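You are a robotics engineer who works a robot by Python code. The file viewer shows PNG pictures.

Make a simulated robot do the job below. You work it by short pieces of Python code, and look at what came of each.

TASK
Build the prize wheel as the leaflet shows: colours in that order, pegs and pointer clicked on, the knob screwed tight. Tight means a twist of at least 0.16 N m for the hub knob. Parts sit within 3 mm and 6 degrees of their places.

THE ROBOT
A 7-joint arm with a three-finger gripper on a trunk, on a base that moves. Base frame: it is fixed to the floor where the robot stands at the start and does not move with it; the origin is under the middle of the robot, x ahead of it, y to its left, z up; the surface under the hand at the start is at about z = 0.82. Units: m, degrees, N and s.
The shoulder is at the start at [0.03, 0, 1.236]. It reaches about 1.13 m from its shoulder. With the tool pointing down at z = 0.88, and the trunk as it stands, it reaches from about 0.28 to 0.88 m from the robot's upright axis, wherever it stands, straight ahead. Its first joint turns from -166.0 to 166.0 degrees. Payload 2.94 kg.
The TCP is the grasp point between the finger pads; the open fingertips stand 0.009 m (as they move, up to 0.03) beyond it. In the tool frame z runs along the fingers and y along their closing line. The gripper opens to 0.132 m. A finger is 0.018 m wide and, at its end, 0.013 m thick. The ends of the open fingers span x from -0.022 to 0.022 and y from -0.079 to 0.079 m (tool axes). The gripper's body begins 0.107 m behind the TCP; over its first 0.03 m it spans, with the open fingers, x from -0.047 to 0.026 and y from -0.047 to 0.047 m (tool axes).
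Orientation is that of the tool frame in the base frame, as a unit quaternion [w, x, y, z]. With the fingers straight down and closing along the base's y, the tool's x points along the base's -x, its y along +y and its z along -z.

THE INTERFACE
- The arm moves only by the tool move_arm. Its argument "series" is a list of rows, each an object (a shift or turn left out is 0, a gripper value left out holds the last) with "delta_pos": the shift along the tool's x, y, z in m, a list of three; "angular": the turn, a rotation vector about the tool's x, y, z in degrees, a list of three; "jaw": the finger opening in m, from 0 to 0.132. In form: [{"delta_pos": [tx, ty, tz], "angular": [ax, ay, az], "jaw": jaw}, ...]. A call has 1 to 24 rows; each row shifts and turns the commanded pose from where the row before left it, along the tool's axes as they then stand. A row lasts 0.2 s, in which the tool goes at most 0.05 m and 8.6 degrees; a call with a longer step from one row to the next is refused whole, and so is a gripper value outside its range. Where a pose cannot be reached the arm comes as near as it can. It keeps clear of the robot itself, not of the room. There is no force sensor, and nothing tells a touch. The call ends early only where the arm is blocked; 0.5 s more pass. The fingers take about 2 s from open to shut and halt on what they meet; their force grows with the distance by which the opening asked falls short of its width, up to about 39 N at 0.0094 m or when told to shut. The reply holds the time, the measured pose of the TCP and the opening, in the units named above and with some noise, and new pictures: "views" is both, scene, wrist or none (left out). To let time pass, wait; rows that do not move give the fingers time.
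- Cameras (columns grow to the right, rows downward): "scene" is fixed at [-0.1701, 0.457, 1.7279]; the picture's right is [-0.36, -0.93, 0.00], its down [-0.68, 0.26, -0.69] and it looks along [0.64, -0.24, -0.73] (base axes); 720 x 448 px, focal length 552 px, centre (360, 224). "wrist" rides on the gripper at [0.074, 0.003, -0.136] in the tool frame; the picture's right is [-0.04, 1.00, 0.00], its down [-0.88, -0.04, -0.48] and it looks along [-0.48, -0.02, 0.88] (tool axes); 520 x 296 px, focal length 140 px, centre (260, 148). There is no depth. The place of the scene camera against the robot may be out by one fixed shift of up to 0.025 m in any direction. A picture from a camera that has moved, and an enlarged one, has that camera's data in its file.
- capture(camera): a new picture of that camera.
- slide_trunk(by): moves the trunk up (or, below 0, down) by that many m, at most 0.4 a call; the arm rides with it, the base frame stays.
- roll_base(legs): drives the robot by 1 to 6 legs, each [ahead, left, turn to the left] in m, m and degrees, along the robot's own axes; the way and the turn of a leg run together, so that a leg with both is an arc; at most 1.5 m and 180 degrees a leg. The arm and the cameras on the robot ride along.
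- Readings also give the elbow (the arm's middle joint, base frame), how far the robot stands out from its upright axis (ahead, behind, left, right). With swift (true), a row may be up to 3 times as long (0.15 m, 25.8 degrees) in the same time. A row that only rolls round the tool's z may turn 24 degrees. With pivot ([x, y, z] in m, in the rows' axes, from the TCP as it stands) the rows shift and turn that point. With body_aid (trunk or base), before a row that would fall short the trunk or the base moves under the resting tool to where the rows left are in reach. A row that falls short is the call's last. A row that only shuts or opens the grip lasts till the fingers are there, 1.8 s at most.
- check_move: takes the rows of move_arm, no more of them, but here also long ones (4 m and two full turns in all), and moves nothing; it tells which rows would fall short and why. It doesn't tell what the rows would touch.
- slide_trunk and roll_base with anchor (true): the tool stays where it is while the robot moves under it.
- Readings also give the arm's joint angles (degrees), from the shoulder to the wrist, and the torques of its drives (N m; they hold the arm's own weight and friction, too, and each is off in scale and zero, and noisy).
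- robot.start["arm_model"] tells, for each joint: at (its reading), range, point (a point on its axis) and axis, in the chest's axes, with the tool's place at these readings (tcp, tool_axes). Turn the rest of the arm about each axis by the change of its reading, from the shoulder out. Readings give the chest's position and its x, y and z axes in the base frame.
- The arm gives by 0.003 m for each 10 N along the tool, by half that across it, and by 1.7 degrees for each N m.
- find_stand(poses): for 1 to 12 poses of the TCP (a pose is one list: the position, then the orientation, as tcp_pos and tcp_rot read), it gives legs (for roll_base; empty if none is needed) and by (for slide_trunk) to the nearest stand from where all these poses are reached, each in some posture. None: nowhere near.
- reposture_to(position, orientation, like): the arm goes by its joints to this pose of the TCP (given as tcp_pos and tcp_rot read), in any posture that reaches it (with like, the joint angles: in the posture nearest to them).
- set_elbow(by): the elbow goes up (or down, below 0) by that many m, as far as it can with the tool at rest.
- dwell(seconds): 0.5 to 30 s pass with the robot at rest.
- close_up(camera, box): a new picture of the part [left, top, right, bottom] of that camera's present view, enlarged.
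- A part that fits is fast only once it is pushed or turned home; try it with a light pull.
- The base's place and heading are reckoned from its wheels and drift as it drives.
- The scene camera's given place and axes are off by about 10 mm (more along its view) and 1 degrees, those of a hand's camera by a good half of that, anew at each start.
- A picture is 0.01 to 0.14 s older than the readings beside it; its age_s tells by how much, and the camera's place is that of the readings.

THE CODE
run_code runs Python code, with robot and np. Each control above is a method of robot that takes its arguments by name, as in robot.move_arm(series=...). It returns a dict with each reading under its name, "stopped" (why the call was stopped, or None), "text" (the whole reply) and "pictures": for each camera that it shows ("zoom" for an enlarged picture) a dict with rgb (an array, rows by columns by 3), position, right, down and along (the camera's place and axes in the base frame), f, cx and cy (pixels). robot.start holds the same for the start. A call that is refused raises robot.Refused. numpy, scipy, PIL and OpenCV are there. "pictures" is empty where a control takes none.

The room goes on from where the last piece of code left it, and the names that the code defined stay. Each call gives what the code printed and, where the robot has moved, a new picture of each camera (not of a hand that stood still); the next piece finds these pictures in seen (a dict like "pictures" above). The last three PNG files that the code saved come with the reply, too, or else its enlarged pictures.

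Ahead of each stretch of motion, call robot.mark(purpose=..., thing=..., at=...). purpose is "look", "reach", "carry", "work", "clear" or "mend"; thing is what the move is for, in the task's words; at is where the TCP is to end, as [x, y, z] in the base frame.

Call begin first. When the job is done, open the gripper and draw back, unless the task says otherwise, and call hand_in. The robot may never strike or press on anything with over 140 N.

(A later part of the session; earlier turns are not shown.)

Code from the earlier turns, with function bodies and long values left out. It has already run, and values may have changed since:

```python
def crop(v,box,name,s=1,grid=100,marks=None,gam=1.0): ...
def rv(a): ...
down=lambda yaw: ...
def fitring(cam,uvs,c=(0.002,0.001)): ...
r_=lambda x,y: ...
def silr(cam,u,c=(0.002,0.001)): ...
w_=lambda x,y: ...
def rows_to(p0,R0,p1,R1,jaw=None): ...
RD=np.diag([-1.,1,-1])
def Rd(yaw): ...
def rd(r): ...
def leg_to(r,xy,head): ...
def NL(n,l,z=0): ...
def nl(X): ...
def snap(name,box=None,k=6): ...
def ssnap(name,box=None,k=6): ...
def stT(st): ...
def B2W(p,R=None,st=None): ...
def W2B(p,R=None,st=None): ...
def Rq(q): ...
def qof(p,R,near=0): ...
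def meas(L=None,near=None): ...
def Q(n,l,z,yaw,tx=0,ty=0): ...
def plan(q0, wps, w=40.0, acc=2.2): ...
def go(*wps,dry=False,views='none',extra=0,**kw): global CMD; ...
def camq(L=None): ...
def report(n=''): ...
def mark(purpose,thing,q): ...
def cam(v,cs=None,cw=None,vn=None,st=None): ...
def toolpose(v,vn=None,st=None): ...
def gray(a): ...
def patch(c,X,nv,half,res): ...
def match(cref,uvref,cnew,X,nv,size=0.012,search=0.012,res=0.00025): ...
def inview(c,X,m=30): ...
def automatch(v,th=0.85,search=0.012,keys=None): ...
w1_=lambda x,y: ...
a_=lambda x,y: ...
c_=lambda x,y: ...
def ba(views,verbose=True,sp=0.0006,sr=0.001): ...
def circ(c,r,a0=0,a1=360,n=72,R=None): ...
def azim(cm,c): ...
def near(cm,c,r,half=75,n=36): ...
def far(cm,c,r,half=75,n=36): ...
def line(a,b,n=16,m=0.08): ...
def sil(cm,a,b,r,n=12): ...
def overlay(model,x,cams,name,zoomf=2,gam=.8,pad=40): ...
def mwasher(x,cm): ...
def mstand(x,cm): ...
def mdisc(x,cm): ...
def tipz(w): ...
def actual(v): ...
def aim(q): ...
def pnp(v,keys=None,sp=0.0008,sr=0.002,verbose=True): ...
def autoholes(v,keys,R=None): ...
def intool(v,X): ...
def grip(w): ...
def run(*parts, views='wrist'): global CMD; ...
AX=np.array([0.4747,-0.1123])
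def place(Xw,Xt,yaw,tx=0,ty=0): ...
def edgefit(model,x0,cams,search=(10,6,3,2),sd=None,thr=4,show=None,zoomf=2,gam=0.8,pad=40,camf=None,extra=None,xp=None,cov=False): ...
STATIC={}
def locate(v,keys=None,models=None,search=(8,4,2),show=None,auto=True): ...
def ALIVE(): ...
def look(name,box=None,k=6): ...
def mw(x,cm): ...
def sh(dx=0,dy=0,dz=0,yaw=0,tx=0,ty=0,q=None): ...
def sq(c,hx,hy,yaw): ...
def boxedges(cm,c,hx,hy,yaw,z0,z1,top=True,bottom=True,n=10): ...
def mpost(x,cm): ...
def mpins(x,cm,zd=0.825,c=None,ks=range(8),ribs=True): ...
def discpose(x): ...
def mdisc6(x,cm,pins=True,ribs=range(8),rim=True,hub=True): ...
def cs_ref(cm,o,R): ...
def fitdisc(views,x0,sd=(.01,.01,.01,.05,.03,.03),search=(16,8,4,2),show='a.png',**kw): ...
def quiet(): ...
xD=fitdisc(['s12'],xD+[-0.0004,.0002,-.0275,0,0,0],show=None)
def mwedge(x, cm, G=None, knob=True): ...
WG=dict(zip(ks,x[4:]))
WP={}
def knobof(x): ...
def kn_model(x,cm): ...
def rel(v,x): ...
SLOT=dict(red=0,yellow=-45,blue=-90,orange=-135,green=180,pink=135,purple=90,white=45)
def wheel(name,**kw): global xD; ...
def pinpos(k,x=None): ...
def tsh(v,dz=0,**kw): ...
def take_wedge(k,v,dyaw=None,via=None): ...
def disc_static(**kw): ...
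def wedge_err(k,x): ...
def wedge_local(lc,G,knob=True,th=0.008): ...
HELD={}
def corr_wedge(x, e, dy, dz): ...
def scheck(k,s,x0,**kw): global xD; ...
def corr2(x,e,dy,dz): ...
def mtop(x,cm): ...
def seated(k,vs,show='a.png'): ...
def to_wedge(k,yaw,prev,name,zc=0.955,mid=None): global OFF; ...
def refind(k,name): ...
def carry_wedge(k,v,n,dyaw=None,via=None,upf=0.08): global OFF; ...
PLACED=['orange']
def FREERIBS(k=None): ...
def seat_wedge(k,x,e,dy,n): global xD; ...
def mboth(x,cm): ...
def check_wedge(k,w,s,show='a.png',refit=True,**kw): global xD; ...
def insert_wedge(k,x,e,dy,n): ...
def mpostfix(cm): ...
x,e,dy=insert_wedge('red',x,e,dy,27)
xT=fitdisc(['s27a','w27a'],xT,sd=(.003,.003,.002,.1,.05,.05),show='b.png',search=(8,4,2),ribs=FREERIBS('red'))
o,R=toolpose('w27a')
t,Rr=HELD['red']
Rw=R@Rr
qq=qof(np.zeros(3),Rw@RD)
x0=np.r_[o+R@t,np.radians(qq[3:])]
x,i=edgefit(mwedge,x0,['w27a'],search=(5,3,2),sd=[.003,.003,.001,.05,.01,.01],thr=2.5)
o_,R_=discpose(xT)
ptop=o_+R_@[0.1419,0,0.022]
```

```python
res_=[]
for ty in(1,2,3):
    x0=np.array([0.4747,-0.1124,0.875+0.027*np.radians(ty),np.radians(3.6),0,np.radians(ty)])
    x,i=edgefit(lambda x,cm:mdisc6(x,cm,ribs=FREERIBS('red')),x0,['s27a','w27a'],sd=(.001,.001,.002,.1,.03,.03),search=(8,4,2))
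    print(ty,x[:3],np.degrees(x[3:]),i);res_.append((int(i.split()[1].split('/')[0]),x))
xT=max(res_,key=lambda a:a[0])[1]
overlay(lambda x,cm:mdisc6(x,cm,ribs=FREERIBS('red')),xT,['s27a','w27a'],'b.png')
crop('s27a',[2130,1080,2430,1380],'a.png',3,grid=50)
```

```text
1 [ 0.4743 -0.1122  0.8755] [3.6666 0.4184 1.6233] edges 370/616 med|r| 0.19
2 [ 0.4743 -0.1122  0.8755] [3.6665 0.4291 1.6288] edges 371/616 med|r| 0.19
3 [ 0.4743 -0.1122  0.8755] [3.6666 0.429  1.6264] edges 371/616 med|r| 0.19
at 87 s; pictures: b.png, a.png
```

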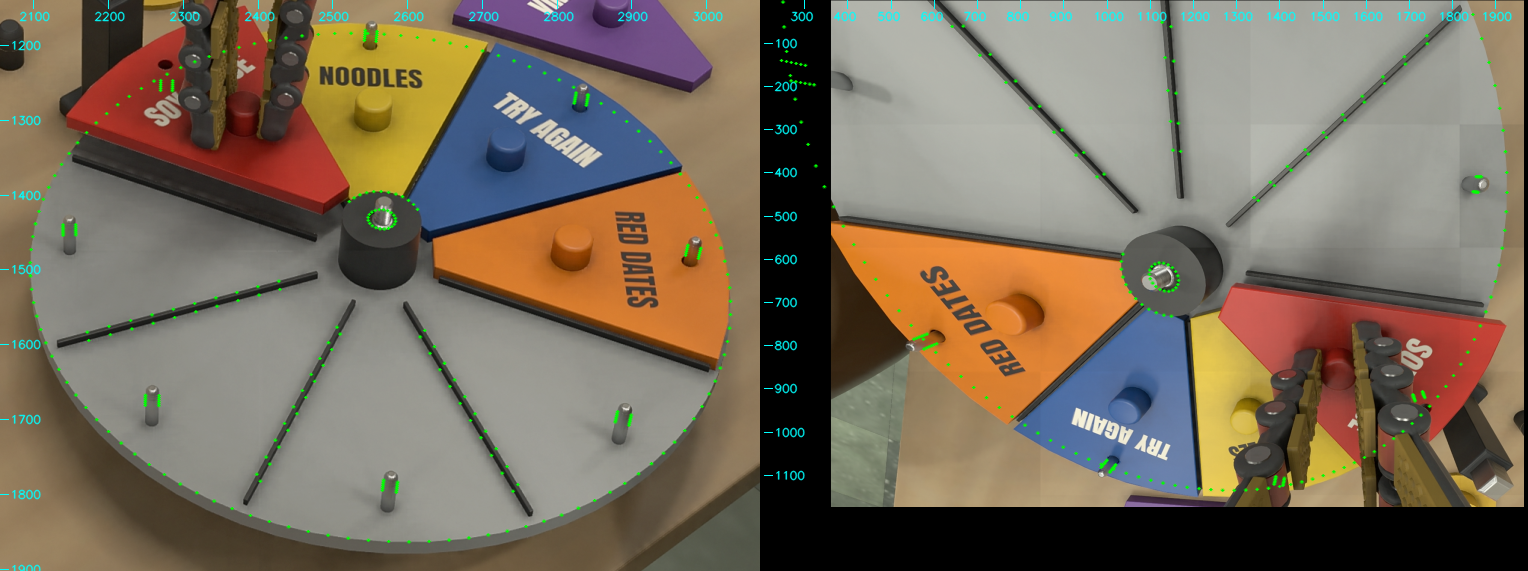

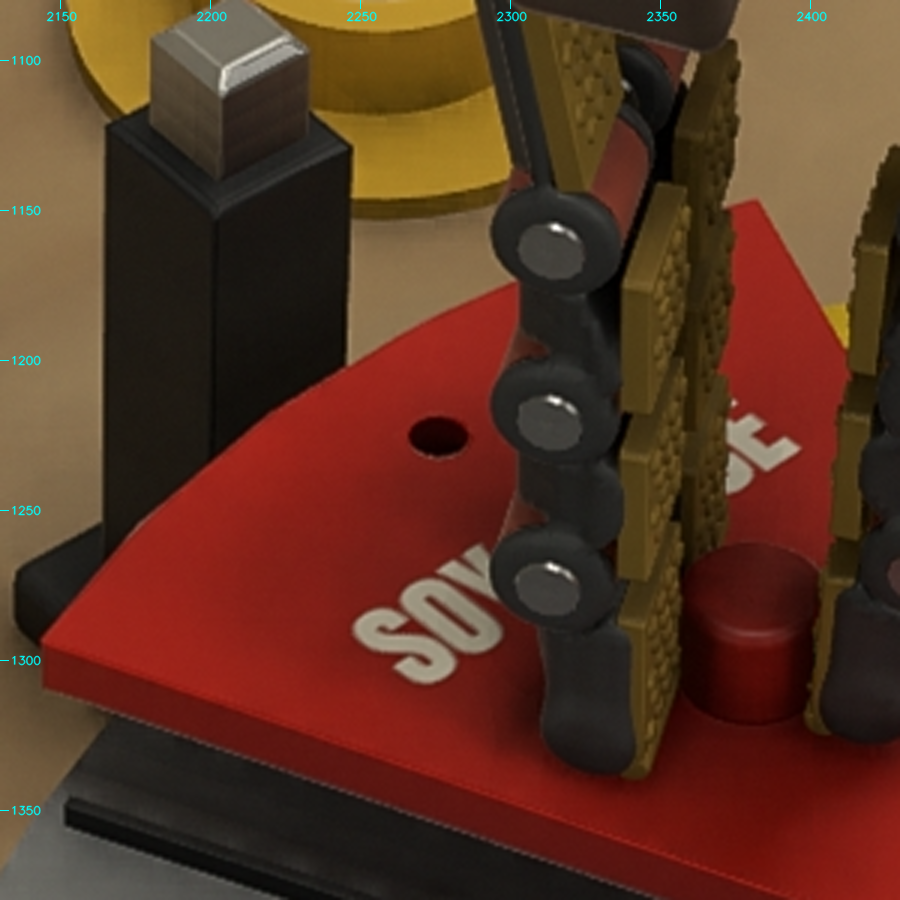

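```python
mark('mend','red wedge',sh(-0.8,-0.75,0.5))
run([dict(q=sh(-0.8,-0.75,0.5),v=0.01)])
xD=np.array([0.4744,-0.1125,0.8749,np.radians(3.6),0,0])
def wheelfit(views,ribs,starts=((0,0),)):
    global xD
    best=None
    for tx,ty in starts:
        x0=np.r_[xD[:2],0.8748+0.027*np.radians(np.hypot(tx,ty)),xD[3],np.radians([tx,ty])]
        x,i=edgefit(lambda x,cm:mdisc6(x,cm,ribs=ribs),x0,views,sd=(.001,.001,.0004,.1,.03,.03),search=(12,6,3,2))
        n=int(i.split()[1].split('/')[0])
        if best is None or n>best[0]: best=(n,x,i)
    xD=best[1];print('wheel',xD[:3],'yaw,tilt',np.degrees(xD[3:]).round(2),best[2]);return xD
ssnap('s28',[335,175,520,320]);look('w28',[60,0,470,240])
wheelfit(['s28'],FREERIBS('red'),((0,0),(0.3,0.8),(0.4,1.6)))
x,e,dy=check_wedge('red','w28','s28',refit=False,ribs=FREERIBS('red'))
```

```text
t 87.6 rows 1 cmd [  0.5633  -0.106    0.9301 -53.1706  -0.05    -0.05  ] 
  meas-cmd [-0.21 -0.73  1.5   0.01 -0.19  0.5 ] cam-cmd [ 0.93 -0.69  1.44  0.05 -0.23  0.4 ] w 0.0167 
  j [-24.0, 16.3, 37.0, 99.5, 0.0, 27.4, 77.4] tq [-0.11, -24.8, -18.79, -7.98, -0.17, -0.35, 0.07] trunk [-0.3, 0.24]
wheel [ 0.4751 -0.1123  0.8749] yaw,tilt [3.39 0.11 0.03] edges 245/308 med|r| 0.15
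w28 0 pts rms 0.00 edges 128/308 med|r| 0.26 sd [0.14 0.16 0.08 0.79 0.7  0.22] 
   corr [-0.86  0.89  0.23] [-0.01   0.032 -0.096] actual-cmd [-0.11  0.11  1.66 -0.04 -0.24  0.43]
   by grip: hole-pin mm [ 0.68  0.79 15.76] dyaw -0.12
   ['w28'] hole-pin mm [ 0.52  0.86 15.96] dyaw -0.09 tilt [-0.71  0.42] edges 97/128 med|r| 0.29
   ['w28', 's28'] hole-pin mm [ 0.61  0.79 15.72] dyaw -0.08 tilt [-0.92  0.27] edges 203/256 med|r| 0.42
at 88 s; pictures: scene, wrist, a.png
```

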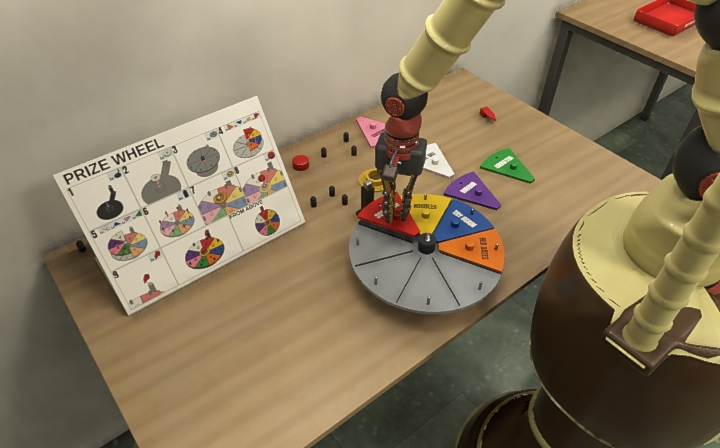

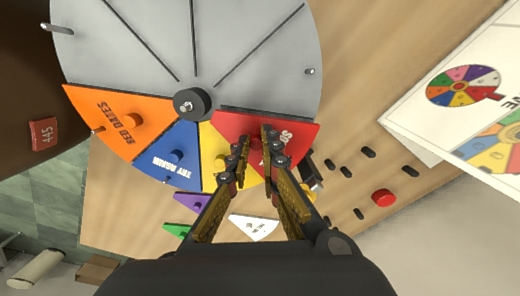

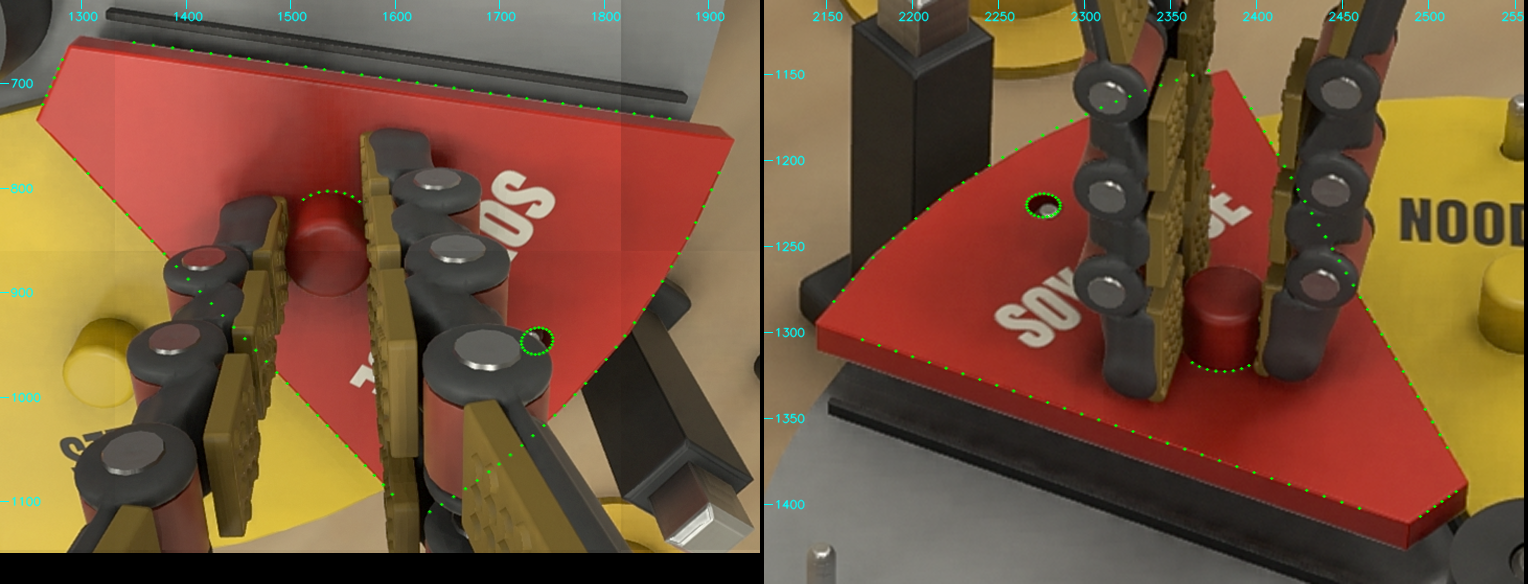

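```python
def seat_wedge(k,x,e,dy,n):
    q=corr2(x,e*0.8,dy,-e[2]*1e3-0.4)
    mark('carry',k+' wedge',q)
    run([dict(q=sh(0,0,12,q=q),v=0.025,b=0.002),dict(q=q,v=0.025)])
    ssnap('s%db'%n,[335,175,520,320])
    wheelfit(['s%db'%n],FREERIBS(k))
    x=seated(k,['s%db'%n],show='b.png');return (x,)+wedge_err(k,x)
x,e,dy=seat_wedge('red',x,np.array([0.0009,0.0009,0.0158]),dy,28)
```

```text
t 88.6 rows 4 cmd [  0.5626  -0.1068   0.9139 -53.0886  -0.05    -0.05  ] 
  meas-cmd [ 0.53 -0.88  2.2  -0.07  0.02  0.21] cam-cmd [ 0.6  -1.19  2.33  0.03  0.08  0.11] w 0.0167 
  j [-23.9, 17.6, 37.9, 99.1, 0.2, 25.2, 77.1] tq [0.33, -24.37, -17.68, -7.58, -0.01, -0.11, -0.01] trunk [-0.3, 0.24]
wheel [ 0.4757 -0.1132  0.8759] yaw,tilt [ 3.38 -1.19 -0.39] edges 207/308 med|r| 0.53
   red seated? hole-pin mm [-0.16 -0.14 -1.05] dyaw 1.27 tilt [-1.36 -0.16] edges 50/128 med|r| 0.76
at 89 s; pictures: scene, wrist, b.png
```

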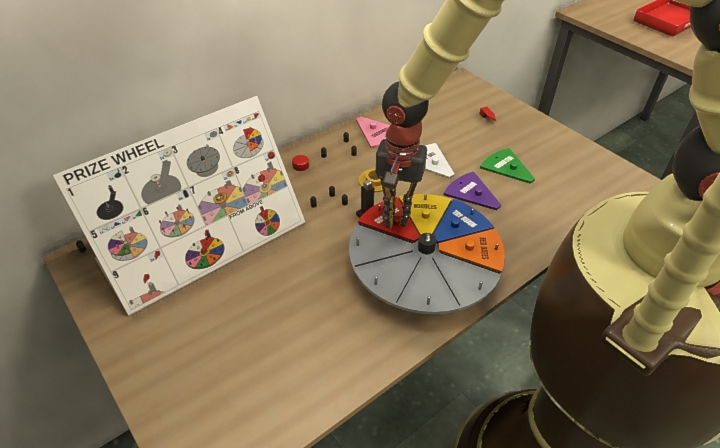

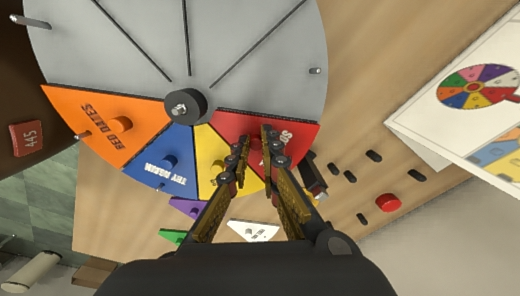

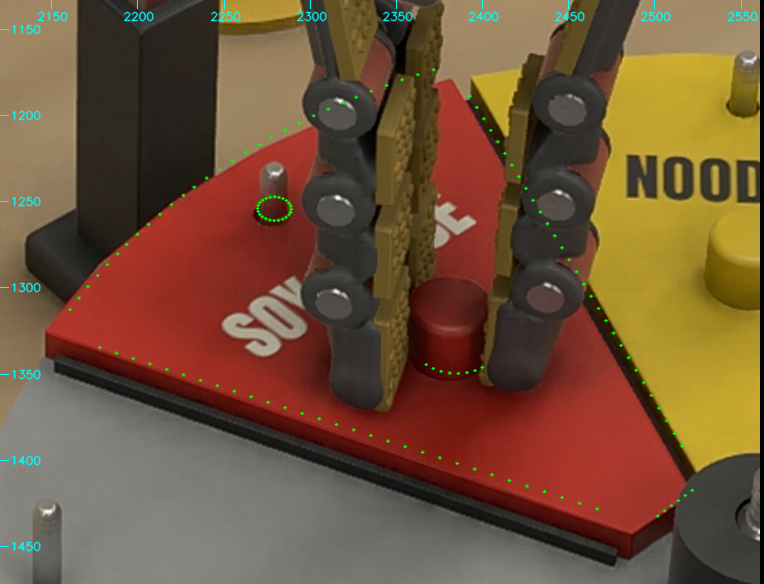

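```python
def mwheel(x,cm,cover,pins=range(8),hub=True,lc0=None):
    o,R=discpose(x);lc=dict(position=R.T@(cm['position']-o));c0=cm['position']-np.array([*AX,0.875]);out=[]
    occ={(SLOT[c]//45)%8 for c in cover}
    if hub: out+=[circ([0,0,0.028],0.0179,n=30)]
    for k in range(8):
        a=k*np.pi/4;u0=np.array([np.cos(a),np.sin(a),0]);p_=0.1419*u0[:2]
        cw=rv([0,0,-XD0[3]])@c0
        out_=(cw-0.16*u0)@u0>0.15*abs(cw[2])
        if out_: out.append(circ([0,0,-0.008],0.1598,k*45-21,k*45+21,14))
        elif k not in occ: out.append(circ([0,0,0],0.1598,k*45-21,k*45+21,14))
        if k in pins: out+=sil(lc,[*p_,0.011],[*p_,0.0185],0.0029,n=7)
        if k not in occ and (k+1)%8 not in occ:
            a+=np.pi/8;u=np.array([np.cos(a),np.sin(a),0]);e=np.array([-u[1],u[0],0]);s=np.sign(cw@e)
            out+=[line(u*.04+s*e*.0009,u*.15+s*e*.0009,10),line(u*.04-s*e*.0009+[0,0,.0037],u*.15-s*e*.0009+[0,0,.0037],10)]
    return [p_@R.T+o for p_ in out]
def wheelfit(views,cover,starts=((0,0),),yaws=(0,),show=None,**kw):
    global xD,XD0
    best=None;XD0=xD.copy()
    for dyw in yaws:
      for tx,ty in starts:
        x0=np.r_[AX,0.8748+0.027*np.radians(np.hypot(tx,ty)),xD[3]+np.radians(dyw),np.radians([tx,ty])]
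        x,i=edgefit(lambda x,cm:mwheel(x,cm,cover,**kw),x0,views,sd=(.001,.001,.0003,.1,.01,.01),search=(8,4,2),thr=3)
        n=int(i.split()[1].split('/')[0])
        if best is None or n>best[0]: best=(n,x,i)
    xD=best[1];print('wheel',xD[:3],'yaw,tilt',np.degrees(xD[3:]).round(2),best[2])
    if show: overlay(lambda x,cm:mwheel(x,cm,cover,**kw),xD,views,show)
    return xD
wheelfit(['s28b'],PLACED+['red'],((0,0),(0,.5),(0,1)),show='a.png')
x=seated('red',['s28b'],show='b.png')
```

```text
wheel [ 0.4751 -0.1124  0.8747] yaw,tilt [3.39 0.1  0.28] edges 257/258 med|r| 0.14
   red seated? hole-pin mm [0.18 0.3  0.73] dyaw -0.09 tilt [-0.77  0.14] edges 103/128 med|r| 0.45
at 89 s; pictures: a.png, b.png
```

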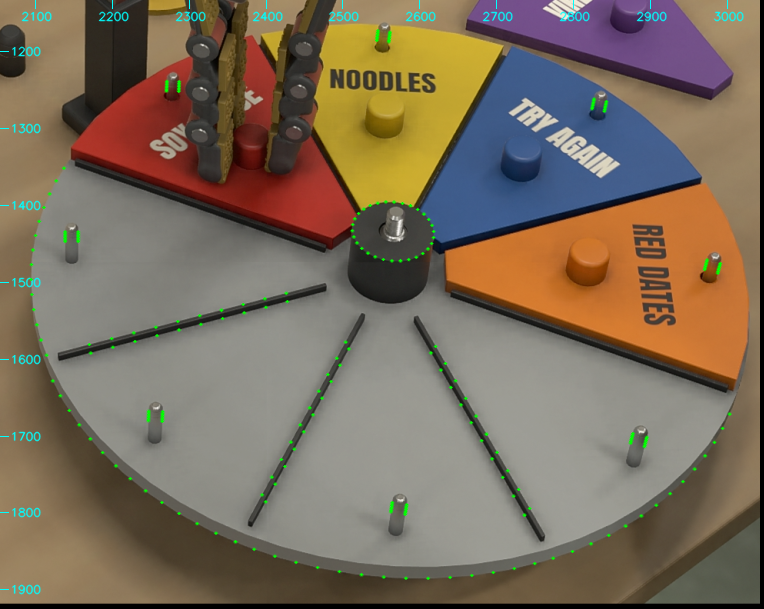

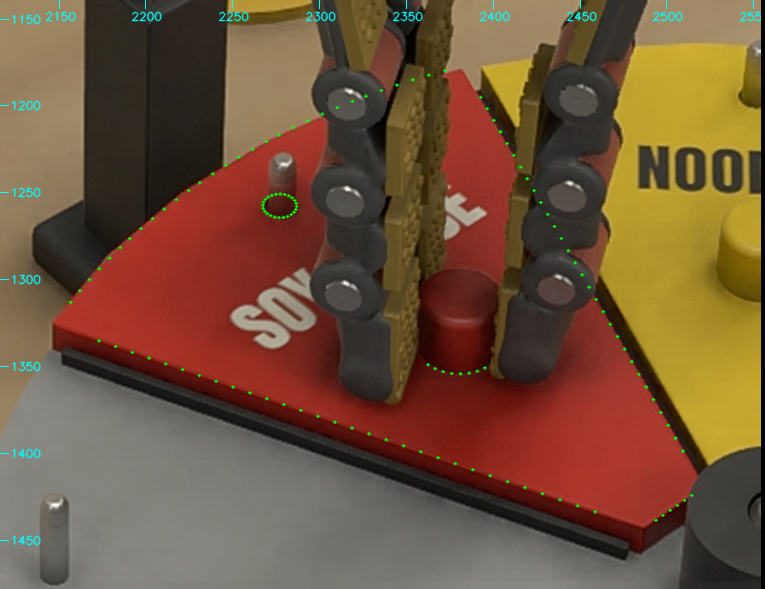

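```python
PLACED.append('red')
def check_wedge(k,w,s,show='a.png',starts=((0,0),),yaws=(0,),**kw):
    cover=PLACED+[k];pins=[i for i in range(8) if i!=(SLOT[k]//45)%8]
    wheelfit([s],cover,starts,yaws,pins=pins)
    STATIC['disc']=lambda cm,x=xD.copy():mwheel(x,cm,cover,pins=pins)
    A=locate(w,models=['disc']+[m for m in STATIC if m[:2]=='w_'],auto=True,search=(10,6,3,2))
    o,R=toolpose(w);sd=[.003,.003,.001,.05,.006,.006]
    if k not in HELD:
        a=np.radians(SLOT[k])+xD[3];x0=np.r_[o+R@[0,0.0005,0.032]+0.054*np.array([np.cos(a),np.sin(a),0]),a,0,0];S=(24,12,6,3,2)
    else:
        t,Rr=HELD[k];Rw=R@Rr;qq=qof(np.zeros(3),Rw@RD);x0=np.r_[o+R@t,np.radians(qq[3:])];S=(4,2)
    xx=[]
    for vs in([w],[w,s]):
        x,i=edgefit(mboth,x0,vs,search=S,sd=sd,show=show if len(vs)==2 else None,thr=2.5);e,dy=wedge_err(k,x)
        x0=x.copy();S=(5,3,2);sd=[.003,.003,.002,.05,.02,.02];xx.append(x)
        print('  ',vs,'hole-pin mm',(e*1e3).round(2),'dyaw %.2f'%dy,'tilt',np.degrees(x[4:]).round(2),i)
    x=0.6*xx[0]+0.4*xx[1];HELD[k]=rel(w,x);return (x,)+wedge_err(k,x)
def insert_wedge(k,x,e,dy,n):
    if np.hypot(*e[:2])>0.0011:
        q=corr2(x,e*0.75,dy,-max(0,e[2]*1e3-23.5));mark('carry',k+' wedge',q)
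        run([dict(q=q,v=0.02)]);ssnap('s%dc'%n,[335,175,520,320]);look('w%dc'%n,[60,0,470,240])
        x,e,dy=check_wedge(k,'w%dc'%n,'s%dc'%n)
        if np.hypot(*e[:2])>0.0014: print('NOT going on');return x,e,dy
    q=corr2(x,e*0.8,dy,-(e[2]*1e3-15.5))
    mark('carry',k+' wedge',q)
    run([dict(q=sh(0,0,(e[2]*1e3-15.5)-0.8,q=q),v=0.02,b=0.0005),dict(q=q,v=0.025)])
    ssnap('s%da'%n,[335,175,520,320]);look('w%da'%n,[60,0,470,240])
    a=np.radians(SLOT[k]);tt=np.array([-np.sin(a),np.cos(a)])
    x,e,dy=check_wedge(k,'w%da'%n,'s%da'%n,starts=((0,0),tt*0.8,tt*1.6))
    if np.hypot(*e[:2])>0.0011 or e[2]>0.0175 or np.degrees(np.hypot(*xD[4:]))>0.5 or abs(dy)>1.5: print('NOT going on');return x,e,dy
    return seat_wedge(k,x,e,dy,n)
def seat_wedge(k,x,e,dy,n):
    q=corr2(x,e*0.8,dy,-e[2]*1e3-0.4)
    mark('carry',k+' wedge',q)
    run([dict(q=sh(0,0,12,q=q),v=0.025,b=0.002),dict(q=q,v=0.025)])
    ssnap('s%db'%n,[335,175,520,320])
    a=np.radians(SLOT[k]);tt=np.array([-np.sin(a),np.cos(a)])
    wheelfit(['s%db'%n],PLACED+[k],((0,0),tt*0.8))
    x=seated(k,['s%db'%n],show='b.png');return (x,)+wedge_err(k,x)
A=to_wedge('white',-35,'red wedge','w29',zc=0.965,mid=0.955)
ssnap('s29',[335,175,520,320]);wheelfit(['s29'],PLACED,yaws=(-3,0,3));x=seated('red',['s29'],show=None)
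```

```text
t 89.6 rows 1 cmd [  0.5626  -0.1068   0.9139 -53.0886  -0.05    -0.05  ] 
  meas-cmd [ 2.15 -1.39  0.8  -0.07  0.02  0.21] cam-cmd [ 1.95 -1.42  1.8  -0.08  0.05  0.18] w 0.0333 
  j [-23.8, 17.7, 37.9, 98.9, 0.3, 25.4, 77.0] tq [1.13, -22.08, -16.03, -6.12, -0.03, 0.12, 0.0] trunk [-0.3, 0.24]
t 93.5 rows 16 cmd [  0.7095  -0.365    0.858  -35.1      0.      -0.18  ] 
  meas-cmd [-1.53 -2.18  1.9   0.08  0.1   0.13] cam-cmd [-0.54 -2.03  0.8   0.14  0.23  0.1 ] w 0.0333 
  j [5.8, 34.1, 34.0, 81.4, 0.4, 30.2, 29.0] tq [0.05, -29.57, -18.81, -8.03, 0.12, -0.01, 0.13] trunk [-0.3, 0.24]
w29 0 pts rms 0.00 edges 78/128 med|r| 0.19 sd [0.23 0.21 0.22 1.14 1.13 0.74] 
   corr [-2.7   2.16  2.7 ] [-0.017  0.006  0.026] actual-cmd [-3.24  0.11  3.51  0.17  0.21  0.11]
knob base in tool [-0.0019  0.0007  0.0367]
wheel [ 0.4749 -0.1124  0.8747] yaw,tilt [3.22 0.14 0.08] edges 256/258 med|r| 0.12
   red seated? hole-pin mm [-0.18  0.14  0.73] dyaw -0.08 tilt [-0.33  0.13] edges 118/128 med|r| 0.31
at 93 s; pictures: scene, wrist, a.png
```

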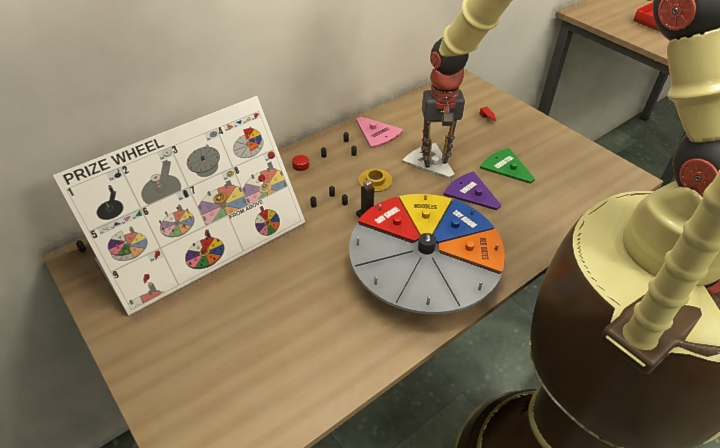

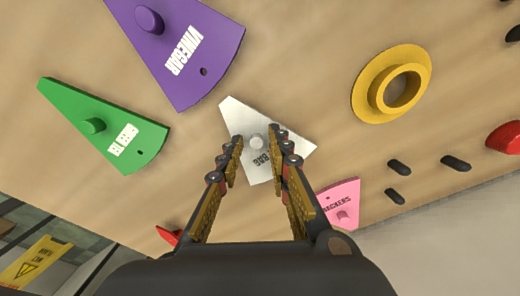

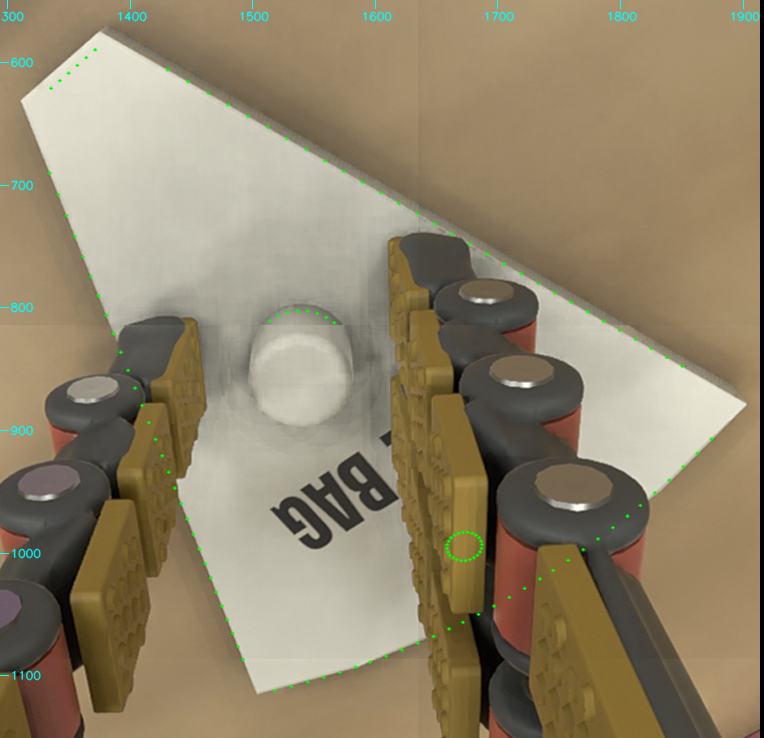

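```python
STATIC['w_white']=lambda cm,x=WP['white']:mtop(x,cm)
def refind(k,name):
    A=locate(name,models=[m for m in STATIC if m[:2]=='w_'],auto=True,search=(12,6,3,2),show='a.png')
    f=mtop if k=='white' else mwedge
    x,i=edgefit(f,WP[k],[name],search=(6,3,2),sd=[.003,.003,1e-5,.05,1e-5,1e-5]);print('  shift',((x-WP[k])[:2]*1e3).round(2),np.degrees(x[3]-WP[k][3]).round(2),i)
    print('knob base in tool',intool(name,knobof(WP[k])));return A
refind('white','w29')
_mb=mboth
def mboth(x,cm): return mtop(x,cm) if (cm['f']>2000 or CURK[0]=='white') else mwedge(x,cm)
CURK=['white']
```

```text
w29 3 pts rms 0.34 edges 322/512 med|r| 0.29 sd [0.09 0.08 0.08 0.45 0.37 0.17] 
   corr [-0.78  0.79  0.68] [-0.048  0.059  0.009] actual-cmd [-1.45 -1.35  1.45  0.15  0.18  0.16]
  shift [-0.13  0.11] 0.01 edges 80/128 med|r| 0.34
knob base in tool [0.0003 0.0009 0.0346]
at 93 s; pictures: a.png
```

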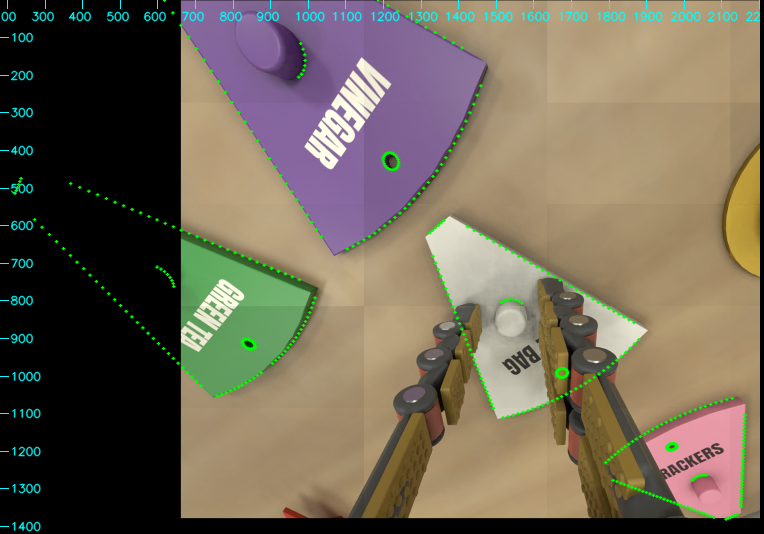

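```python
OFFW=np.array([-0.0006,-0.0003,0.0014,-0.0,0.0,0.15])
x,e,dy=carry_wedge('white','w29',30,upf=0.1)
```

```text
t 94.8 rows 2 cmd [  0.7094  -0.3645   0.8554 -35.1      0.      -0.18  ] 
  meas-cmd [-1.3  -2.45  1.3   0.08  0.1   0.13] cam-cmd [ 0.08 -2.44  1.69  0.26  0.1   0.2 ] w 0.0166 
  j [5.6, 34.4, 34.0, 81.2, 0.3, 30.1, 29.3] tq [0.05, -28.54, -17.8, -7.04, -0.13, 0.1, 0.09] trunk [-0.3, 0.24]
t 98.2 rows 15 cmd [ 0.5343 -0.0468  0.9396 13.5272  0.     -0.15  ] 
  meas-cmd [-1.27  1.09  0.5  -0.09 -0.11  0.38] cam-cmd [ 0.09  2.07  0.78 -0.03  0.11  0.27] w 0.0166 
  j [-31.7, 15.0, 37.5, 99.2, 0.4, 28.1, 18.1] tq [-0.18, -23.81, -17.69, -7.58, 0.09, 0.05, 0.04] trunk [-0.3, 0.24]
wheel [ 0.4748 -0.1123  0.8747] yaw,tilt [3.22 0.12 0.13] edges 196/210 med|r| 0.13
w30 4 pts rms 0.21 edges 329/594 med|r| 0.24 sd [0.04 0.05 0.06 0.14 0.17 0.1 ] 
   corr [-0.96 -0.93 -0.03] [-0.01   0.093  0.058] actual-cmd [-1.11  1.19  0.62  0.03  0.1   0.36]
   ['w30'] hole-pin mm [-2.53  1.1  27.82] dyaw -0.15 tilt [-0.11 -0.19] edges 75/128 med|r| 0.18
   ['w30', 's30'] hole-pin mm [-2.47  1.15 27.77] dyaw -0.09 tilt [-0.04 -0.39] edges 125/256 med|r| 0.30
at 98 s; pictures: scene, wrist, a.png
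```

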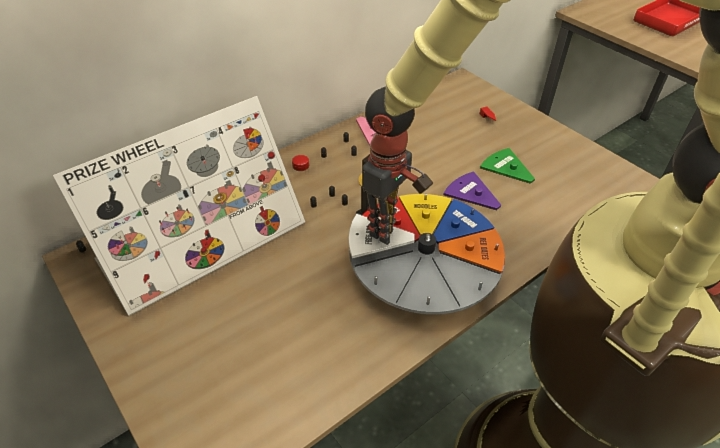

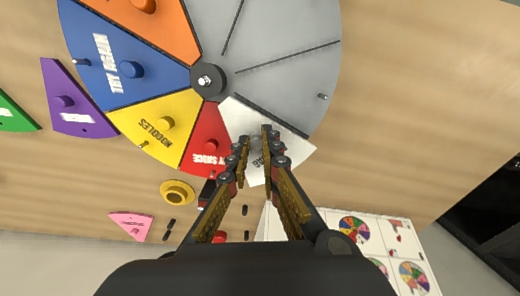

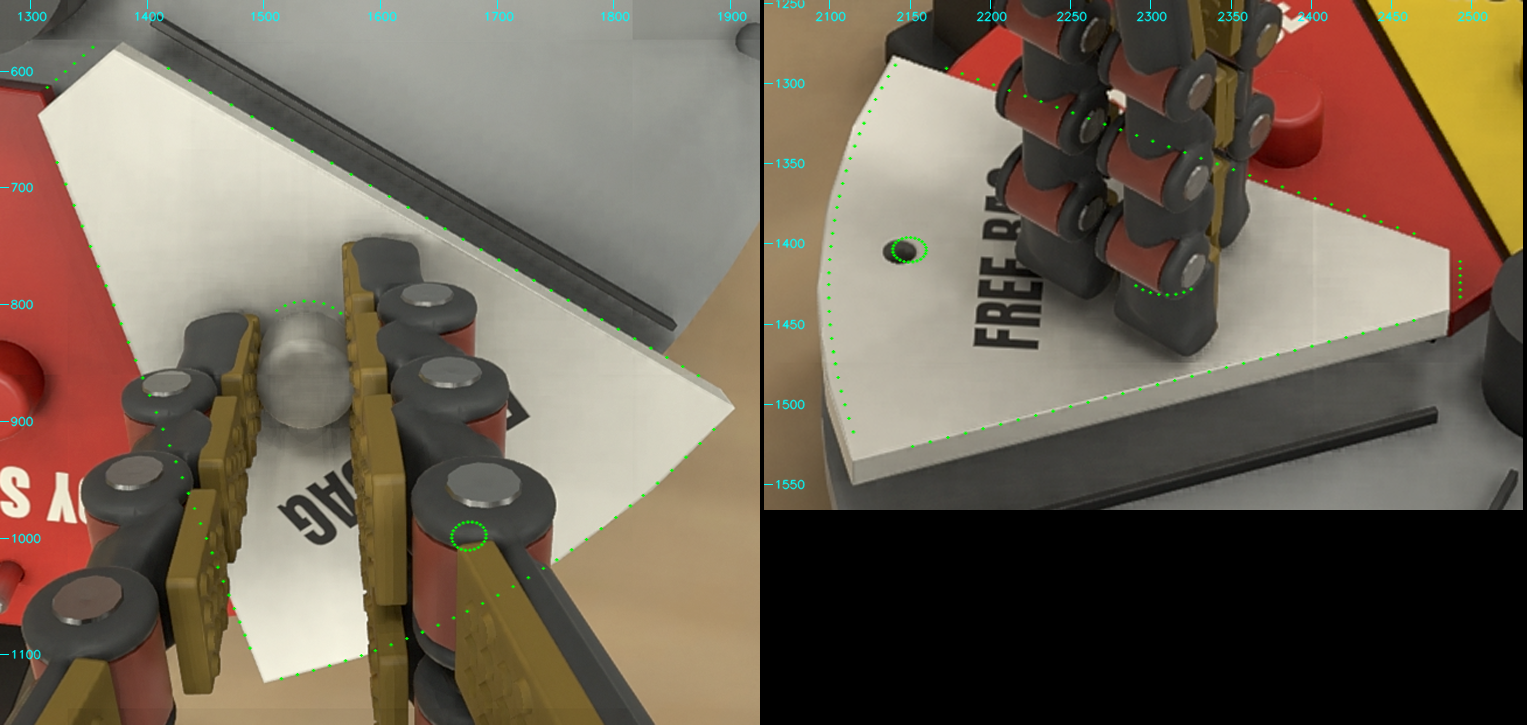

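```python
def mfull(x,cm):
    R=rv([x[4],x[5],0])@rv([0,0,x[3]]);o=np.array(x[:3])-R@[0.142,0,0]
    R0=rv([0,0,XW0[3]]);lc=dict(position=R0.T@(cm['position']-(XW0[:3]-R0@[0.142,0,0])))
    a=wedge_local(lc,WG,True,0.008);b=wedge_local(lc,WG,False,0)
    out=list(a)+[t+[0,0,0.0004] for t,u in zip(b,a) if u[0,2]<-0.001]+[circ([0.142,0,0],WG['rh'],7,367-15,24)]
    return [p_@R.T+o for p_ in out]
def fitwedge(x0,vs,spread=0.0015,sd=(.002,.002,.001,.03,.008,.008),show='a.png'):
    global XW0
    XW0=np.array(x0);best=None;cams=[cam(v) for v in vs]
    for d in [(0,0)]+([(1,0),(-1,0),(0,1),(0,-1)] if spread else []):
        x,i=edgefit(mfull,x0+np.r_[np.array(d)*spread,0,0,0,0],cams,search=(6,4,3,2),sd=sd,thr=2.5,xp=x0)
        n=int(i.split()[1].split('/')[0])
        if best is None or n>best[0]: best=(n,x,i)
    if show: overlay(mfull,best[1],cams,show)
    return best[1],best[2]
def check_wedge(k,w,s,show='a.png',starts=((0,0),),yaws=(0,),**kw):
    cover=PLACED+[k];pins=[i for i in range(8) if i!=(SLOT[k]//45)%8]
    wheelfit([s],cover,starts,yaws,pins=pins)
    STATIC['disc']=lambda cm,x=xD.copy():mwheel(x,cm,cover,pins=pins)
    A=locate(w,models=['disc']+[m for m in STATIC if m[:2]=='w_'],auto=True,search=(10,6,3,2))
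    o,R=toolpose(w)
    if k not in HELD:
        a=np.radians(SLOT[k])+xD[3];x0=np.r_[o+R@[0,0.0005,0.032]+0.054*np.array([np.cos(a),np.sin(a),0]),a,0,0];sp=0.0015
    else:
        t,Rr=HELD[k];Rw=R@Rr;qq=qof(np.zeros(3),Rw@RD);x0=np.r_[o+R@t,np.radians(qq[3:])];sp=0
    x,i=fitwedge(x0,[w,s],sp,show=show);e,dy=wedge_err(k,x)
    print('   hole-pin mm',(e*1e3).round(2),'dyaw %.2f'%dy,'tilt',np.degrees(x[4:]).round(2),i,'knob in tool',(intool(w,knobof(x))*1e3).round(1))
    HELD[k]=rel(w,x);return x,e,dy
HELD.pop('white')
x,e,dy=check_wedge('white','w30','s30')
```

```text
wheel [ 0.4748 -0.1123  0.8747] yaw,tilt [3.22 0.12 0.13] edges 196/210 med|r| 0.13
w30 4 pts rms 0.21 edges 329/594 med|r| 0.25 sd [0.04 0.05 0.06 0.14 0.17 0.1 ] 
   corr [-0.95 -0.92 -0.03] [-0.011  0.094  0.057] actual-cmd [-1.11  1.19  0.62  0.03  0.1   0.36]
   hole-pin mm [ 0.09  1.64 25.33] dyaw -0.26 tilt [-0.42 -0.12] edges 281/376 med|r| 0.35 knob in tool [-0.5  0.7 32.2]
at 98 s; pictures: a.png
```

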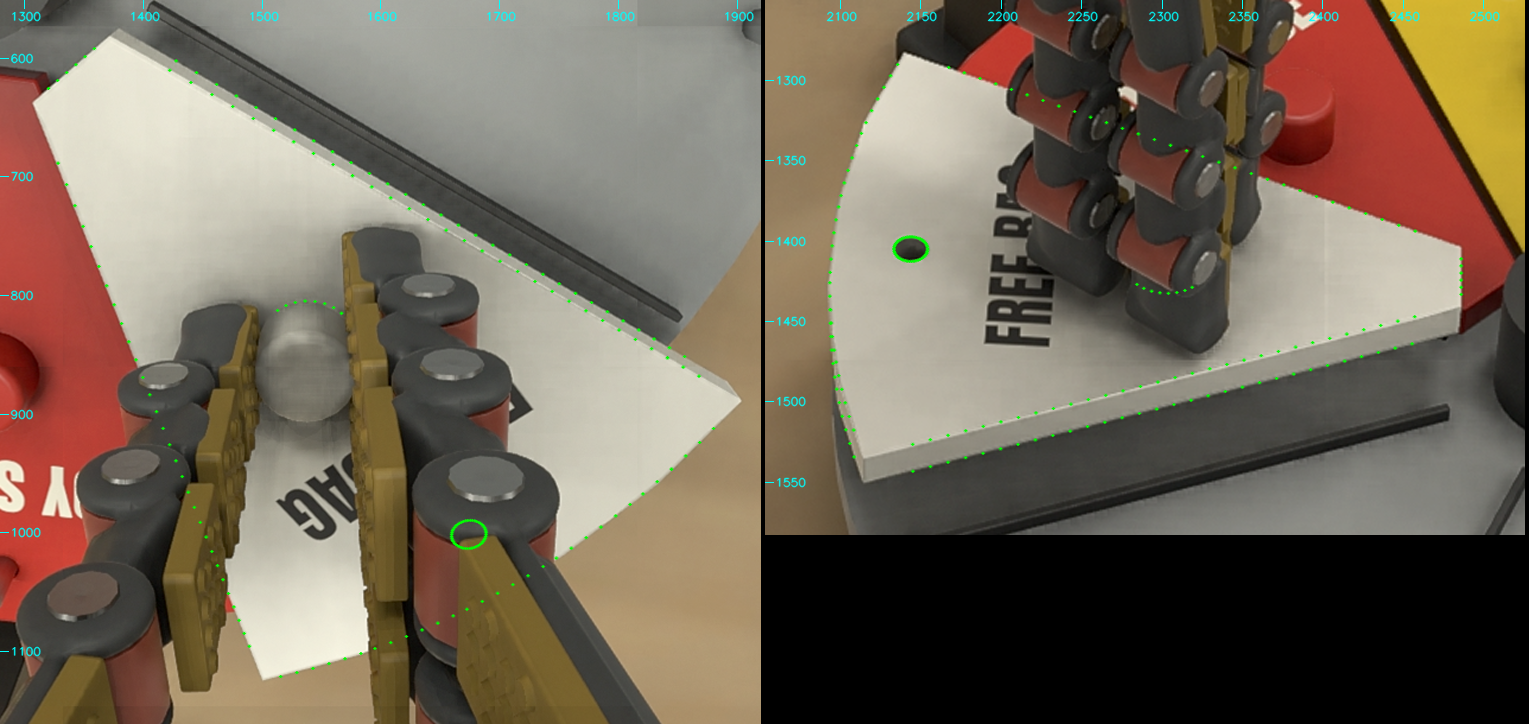

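```python
def mfull(x,cm):
    R=rv([x[4],x[5],0])@rv([0,0,x[3]]);o=np.array(x[:3])-R@[0.142,0,0]
    R0=rv([0,0,XW0[3]]);lc=dict(position=R0.T@(cm['position']-(XW0[:3]-R0@[0.142,0,0])))
    a=wedge_local(lc,WG,True,0.008);b=wedge_local(lc,WG,False,0)
    out=list(a)+[t for t,u in zip(b,a) if u[0,2]<-0.001]+[circ([0.142,0,0],WG['rh'],7,367-15,24)]
    return [p_@R.T+o for p_ in out]
x,e,dy=insert_wedge('white',x,e,dy,31)
```

```text
t 98.8 rows 1 cmd [ 0.5344 -0.0482  0.9378 13.7838  0.     -0.15  ] 
  meas-cmd [ 0.    0.9   1.13 -0.35 -0.11  0.38] cam-cmd [ 1.37  1.38  2.56 -0.24  0.21  0.33] w 0.0166 
  j [-31.5, 15.0, 37.6, 99.2, 0.4, 28.0, 17.8] tq [0.02, -23.39, -17.63, -7.71, 0.08, -0.03, 0.04] trunk [-0.3, 0.24]
wheel [ 0.4748 -0.1123  0.8747] yaw,tilt [3.23 0.13 0.13] edges 196/210 med|r| 0.14
w31c 4 pts rms 0.18 edges 325/594 med|r| 0.24 sd [0.04 0.05 0.06 0.14 0.17 0.1 ] 
   corr [-1.84 -0.47 -0.82] [-0.076  0.032  0.019] actual-cmd [-0.54  0.76  1.68 -0.22  0.13  0.36]
   hole-pin mm [ 0.77 -0.19 24.58] dyaw -0.23 tilt [-0.41 -0.13] edges 279/376 med|r| 0.35 knob in tool [-0.5  0.6 32.1]
t 99.8 rows 3 cmd [ 0.534  -0.0482  0.9287 14.0165  0.     -0.15  ] 
  meas-cmd [-1.1   0.96  1.31 -0.11 -0.24 -0.07] cam-cmd [ 0.81  0.47  1.4   0.08 -0.21 -0.04] w 0.0166 
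  j [-31.7, 15.8, 38.1, 99.0, -0.6, 26.9, 18.4] tq [-0.38, -24.11, -16.97, -6.88, -0.08, -0.03, 0.01] trunk [-0.3, 0.24]
wheel [ 0.4748 -0.1122  0.875 ] yaw,tilt [3.09 0.13 0.15] edges 197/210 med|r| 0.16
w31a 2 pts rms 0.14 edges 311/594 med|r| 0.22 sd [0.04 0.06 0.07 0.26 0.18 0.11] 
   corr [-1.26 -0.77  0.47] [ 0.037  0.074 -0.054] actual-cmd [-0.61 -0.28  1.78  0.03 -0.18  0.03]
   hole-pin mm [ 0.02 -1.12 15.05] dyaw 0.39 tilt [-0.78 -0.51] edges 290/376 med|r| 0.35 knob in tool [-0.5  0.6 32.5]
NOT going on
at 100 s; pictures: scene, wrist, a.png
```

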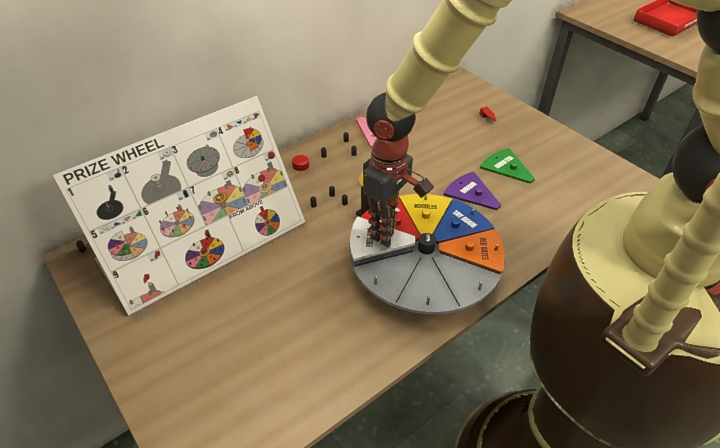

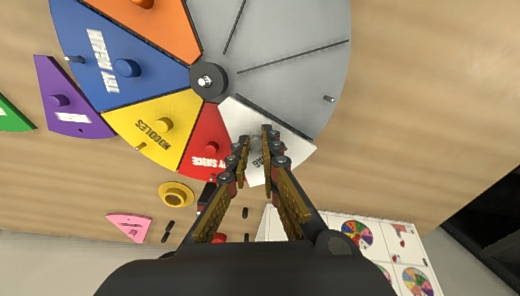

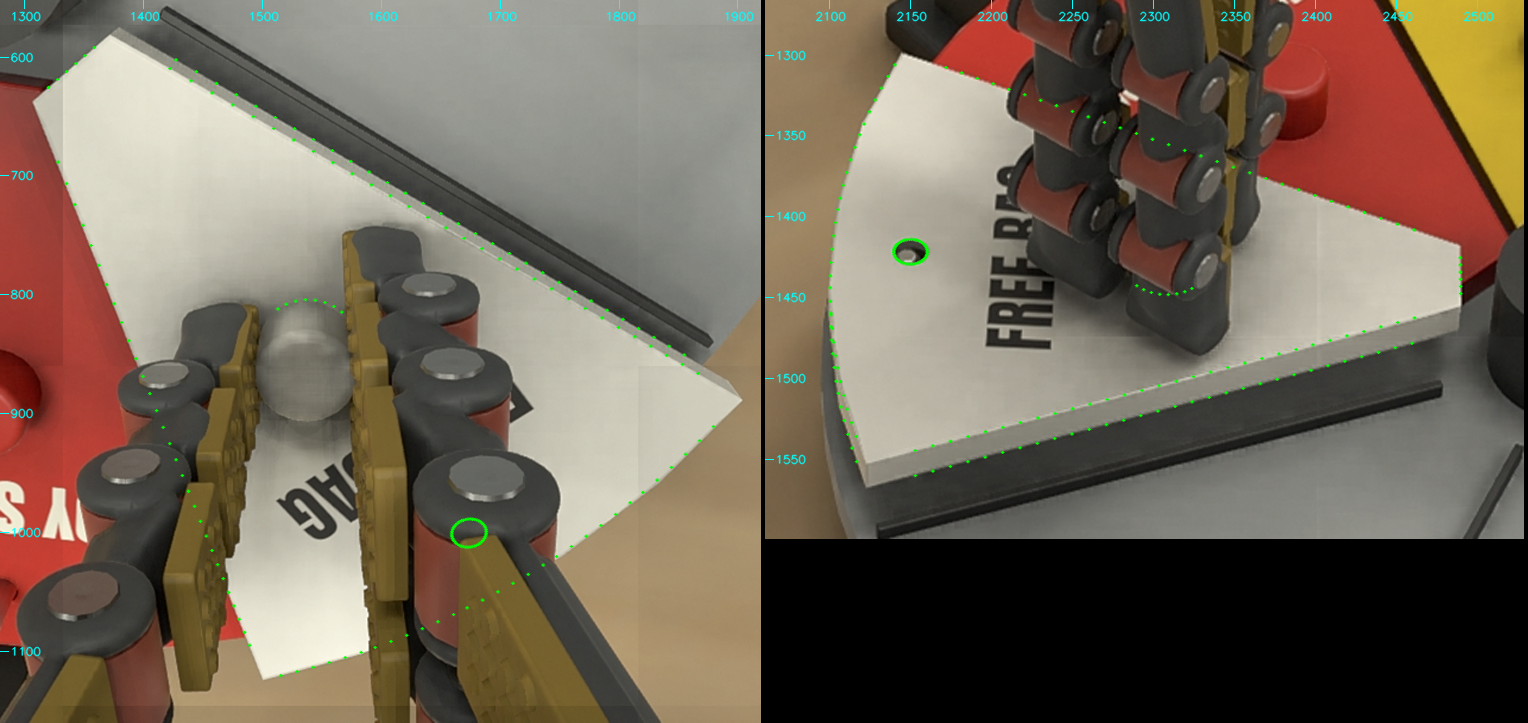

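```python
x,e,dy=seat_wedge('white',x,np.array([0,-0.0009,e[2]]),dy,31)
```

```text
t 101.0 rows 4 cmd [ 0.5337 -0.0472  0.9132 13.6267  0.     -0.15  ] 
  meas-cmd [-1.13 -0.33  0.06 -0.08  0.11 -0.08] cam-cmd [ 0.73 -0.57  2.72 -0.21  0.17 -0.1 ] w 0.0166 
  j [-31.7, 18.5, 36.6, 99.9, -0.1, 24.6, 18.5] tq [0.17, -22.96, -16.71, -7.41, -0.02, -0.06, -0.01] trunk [-0.3, 0.24]
wheel [ 0.4749 -0.1123  0.8747] yaw,tilt [3.1  0.01 0.17] edges 199/224 med|r| 0.13
   white seated? hole-pin mm [-0.22 -0.34  0.63] dyaw -0.52 tilt [-1.   -0.39] edges 104/128 med|r| 0.29
at 101 s; pictures: scene, wrist, b.png
```

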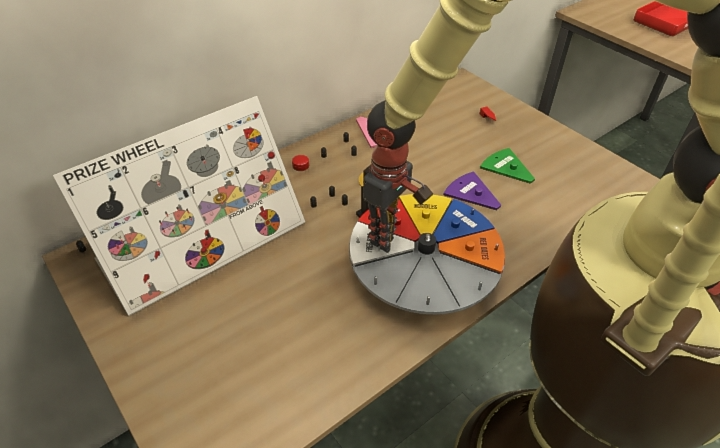

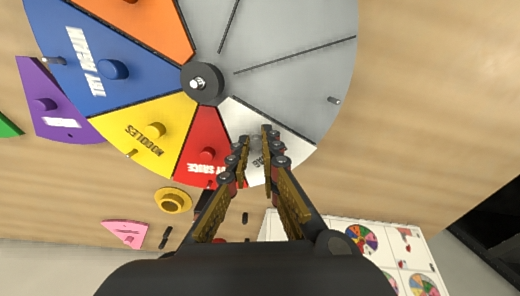

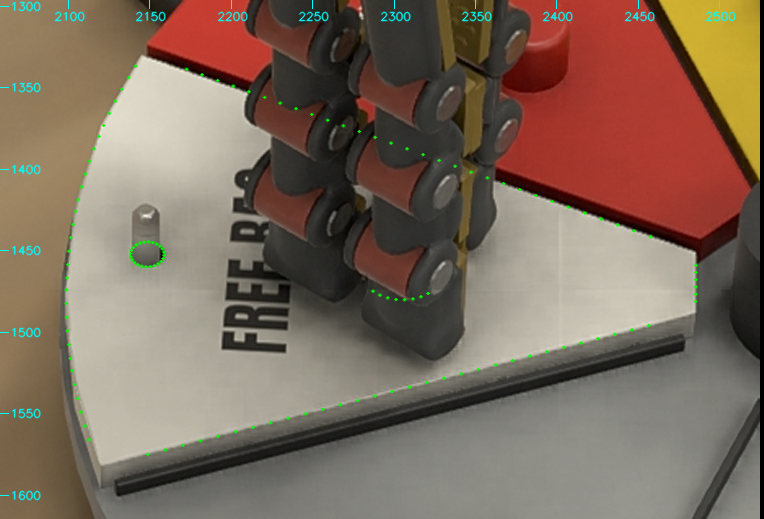

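```python
PLACED.append('white');CURK=['purple']
def refind(k,name):
    A=locate(name,models=[m for m in STATIC if m[:2]=='w_'],auto=True,search=(12,6,3,2))
    x,i=fitwedge(WP[k],[name],0.0015,sd=[.003,.003,1e-5,.05,1e-5,1e-5]);print('  shift',((x-WP[k])[:2]*1e3).round(2),np.degrees(x[3]-WP[k][3]).round(2),i)
    print('knob base in tool',intool(name,knobof(WP[k])));return A
A=to_wedge('purple',-30,'white wedge','w32',zc=0.96,mid=0.955)
ssnap('s32',[335,175,520,320]);wheelfit(['s32'],PLACED,yaws=(-3,0,3));x=seated('white',['s32'],show=None)
```

```text
t 102.0 rows 1 cmd [ 0.5337 -0.0472  0.9132 13.6267  0.     -0.15  ] 
  meas-cmd [-1.   -0.89  0.56 -0.08 -0.01 -0.08] cam-cmd [-0.03  0.01  1.43 -0.14 -0.04  0.17] w 0.0323 
  j [-31.6, 18.5, 36.6, 99.8, -0.1, 24.9, 18.4] tq [-0.16, -21.01, -16.0, -6.68, 0.01, -0.05, 0.11] trunk [-0.3, 0.24]
t 106.2 rows 17 cmd [  0.5597  -0.3662   0.858  -30.1      0.      -0.18  ] 
  meas-cmd [ 0.99 -0.6  -0.4   0.28 -0.05  0.07] cam-cmd [ 0.28 -1.69  0.41  0.39  0.03  0.06] w 0.0323 
  j [7.5, 20.5, 42.0, 101.9, 0.0, 15.3, 22.5] tq [-0.6, -20.28, -13.87, -4.1, 0.06, -0.14, 0.05] trunk [-0.3, 0.24]
w32 0 pts rms 0.00 edges 179/384 med|r| 0.20 sd [0.16 0.11 0.16 0.61 0.78 0.43] 
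   corr [-0.53  1.78 -0.17] [-0.021  0.025 -0.1  ] actual-cmd [-0.38 -0.07  0.23  0.29  0.01  0.08]
  shift [-0.04 -0.01] -0.02 edges 130/182 med|r| 0.25
knob base in tool [ 0.0006 -0.0006  0.0333]
wheel [ 0.4748 -0.1124  0.8747] yaw,tilt [3.15 0.09 0.15] edges 222/224 med|r| 0.12
   white seated? hole-pin mm [-0.34 -0.23  0.5 ] dyaw -0.16 tilt [-0.38 -0.25] edges 121/128 med|r| 0.24
at 106 s; pictures: scene, wrist, a.png
```

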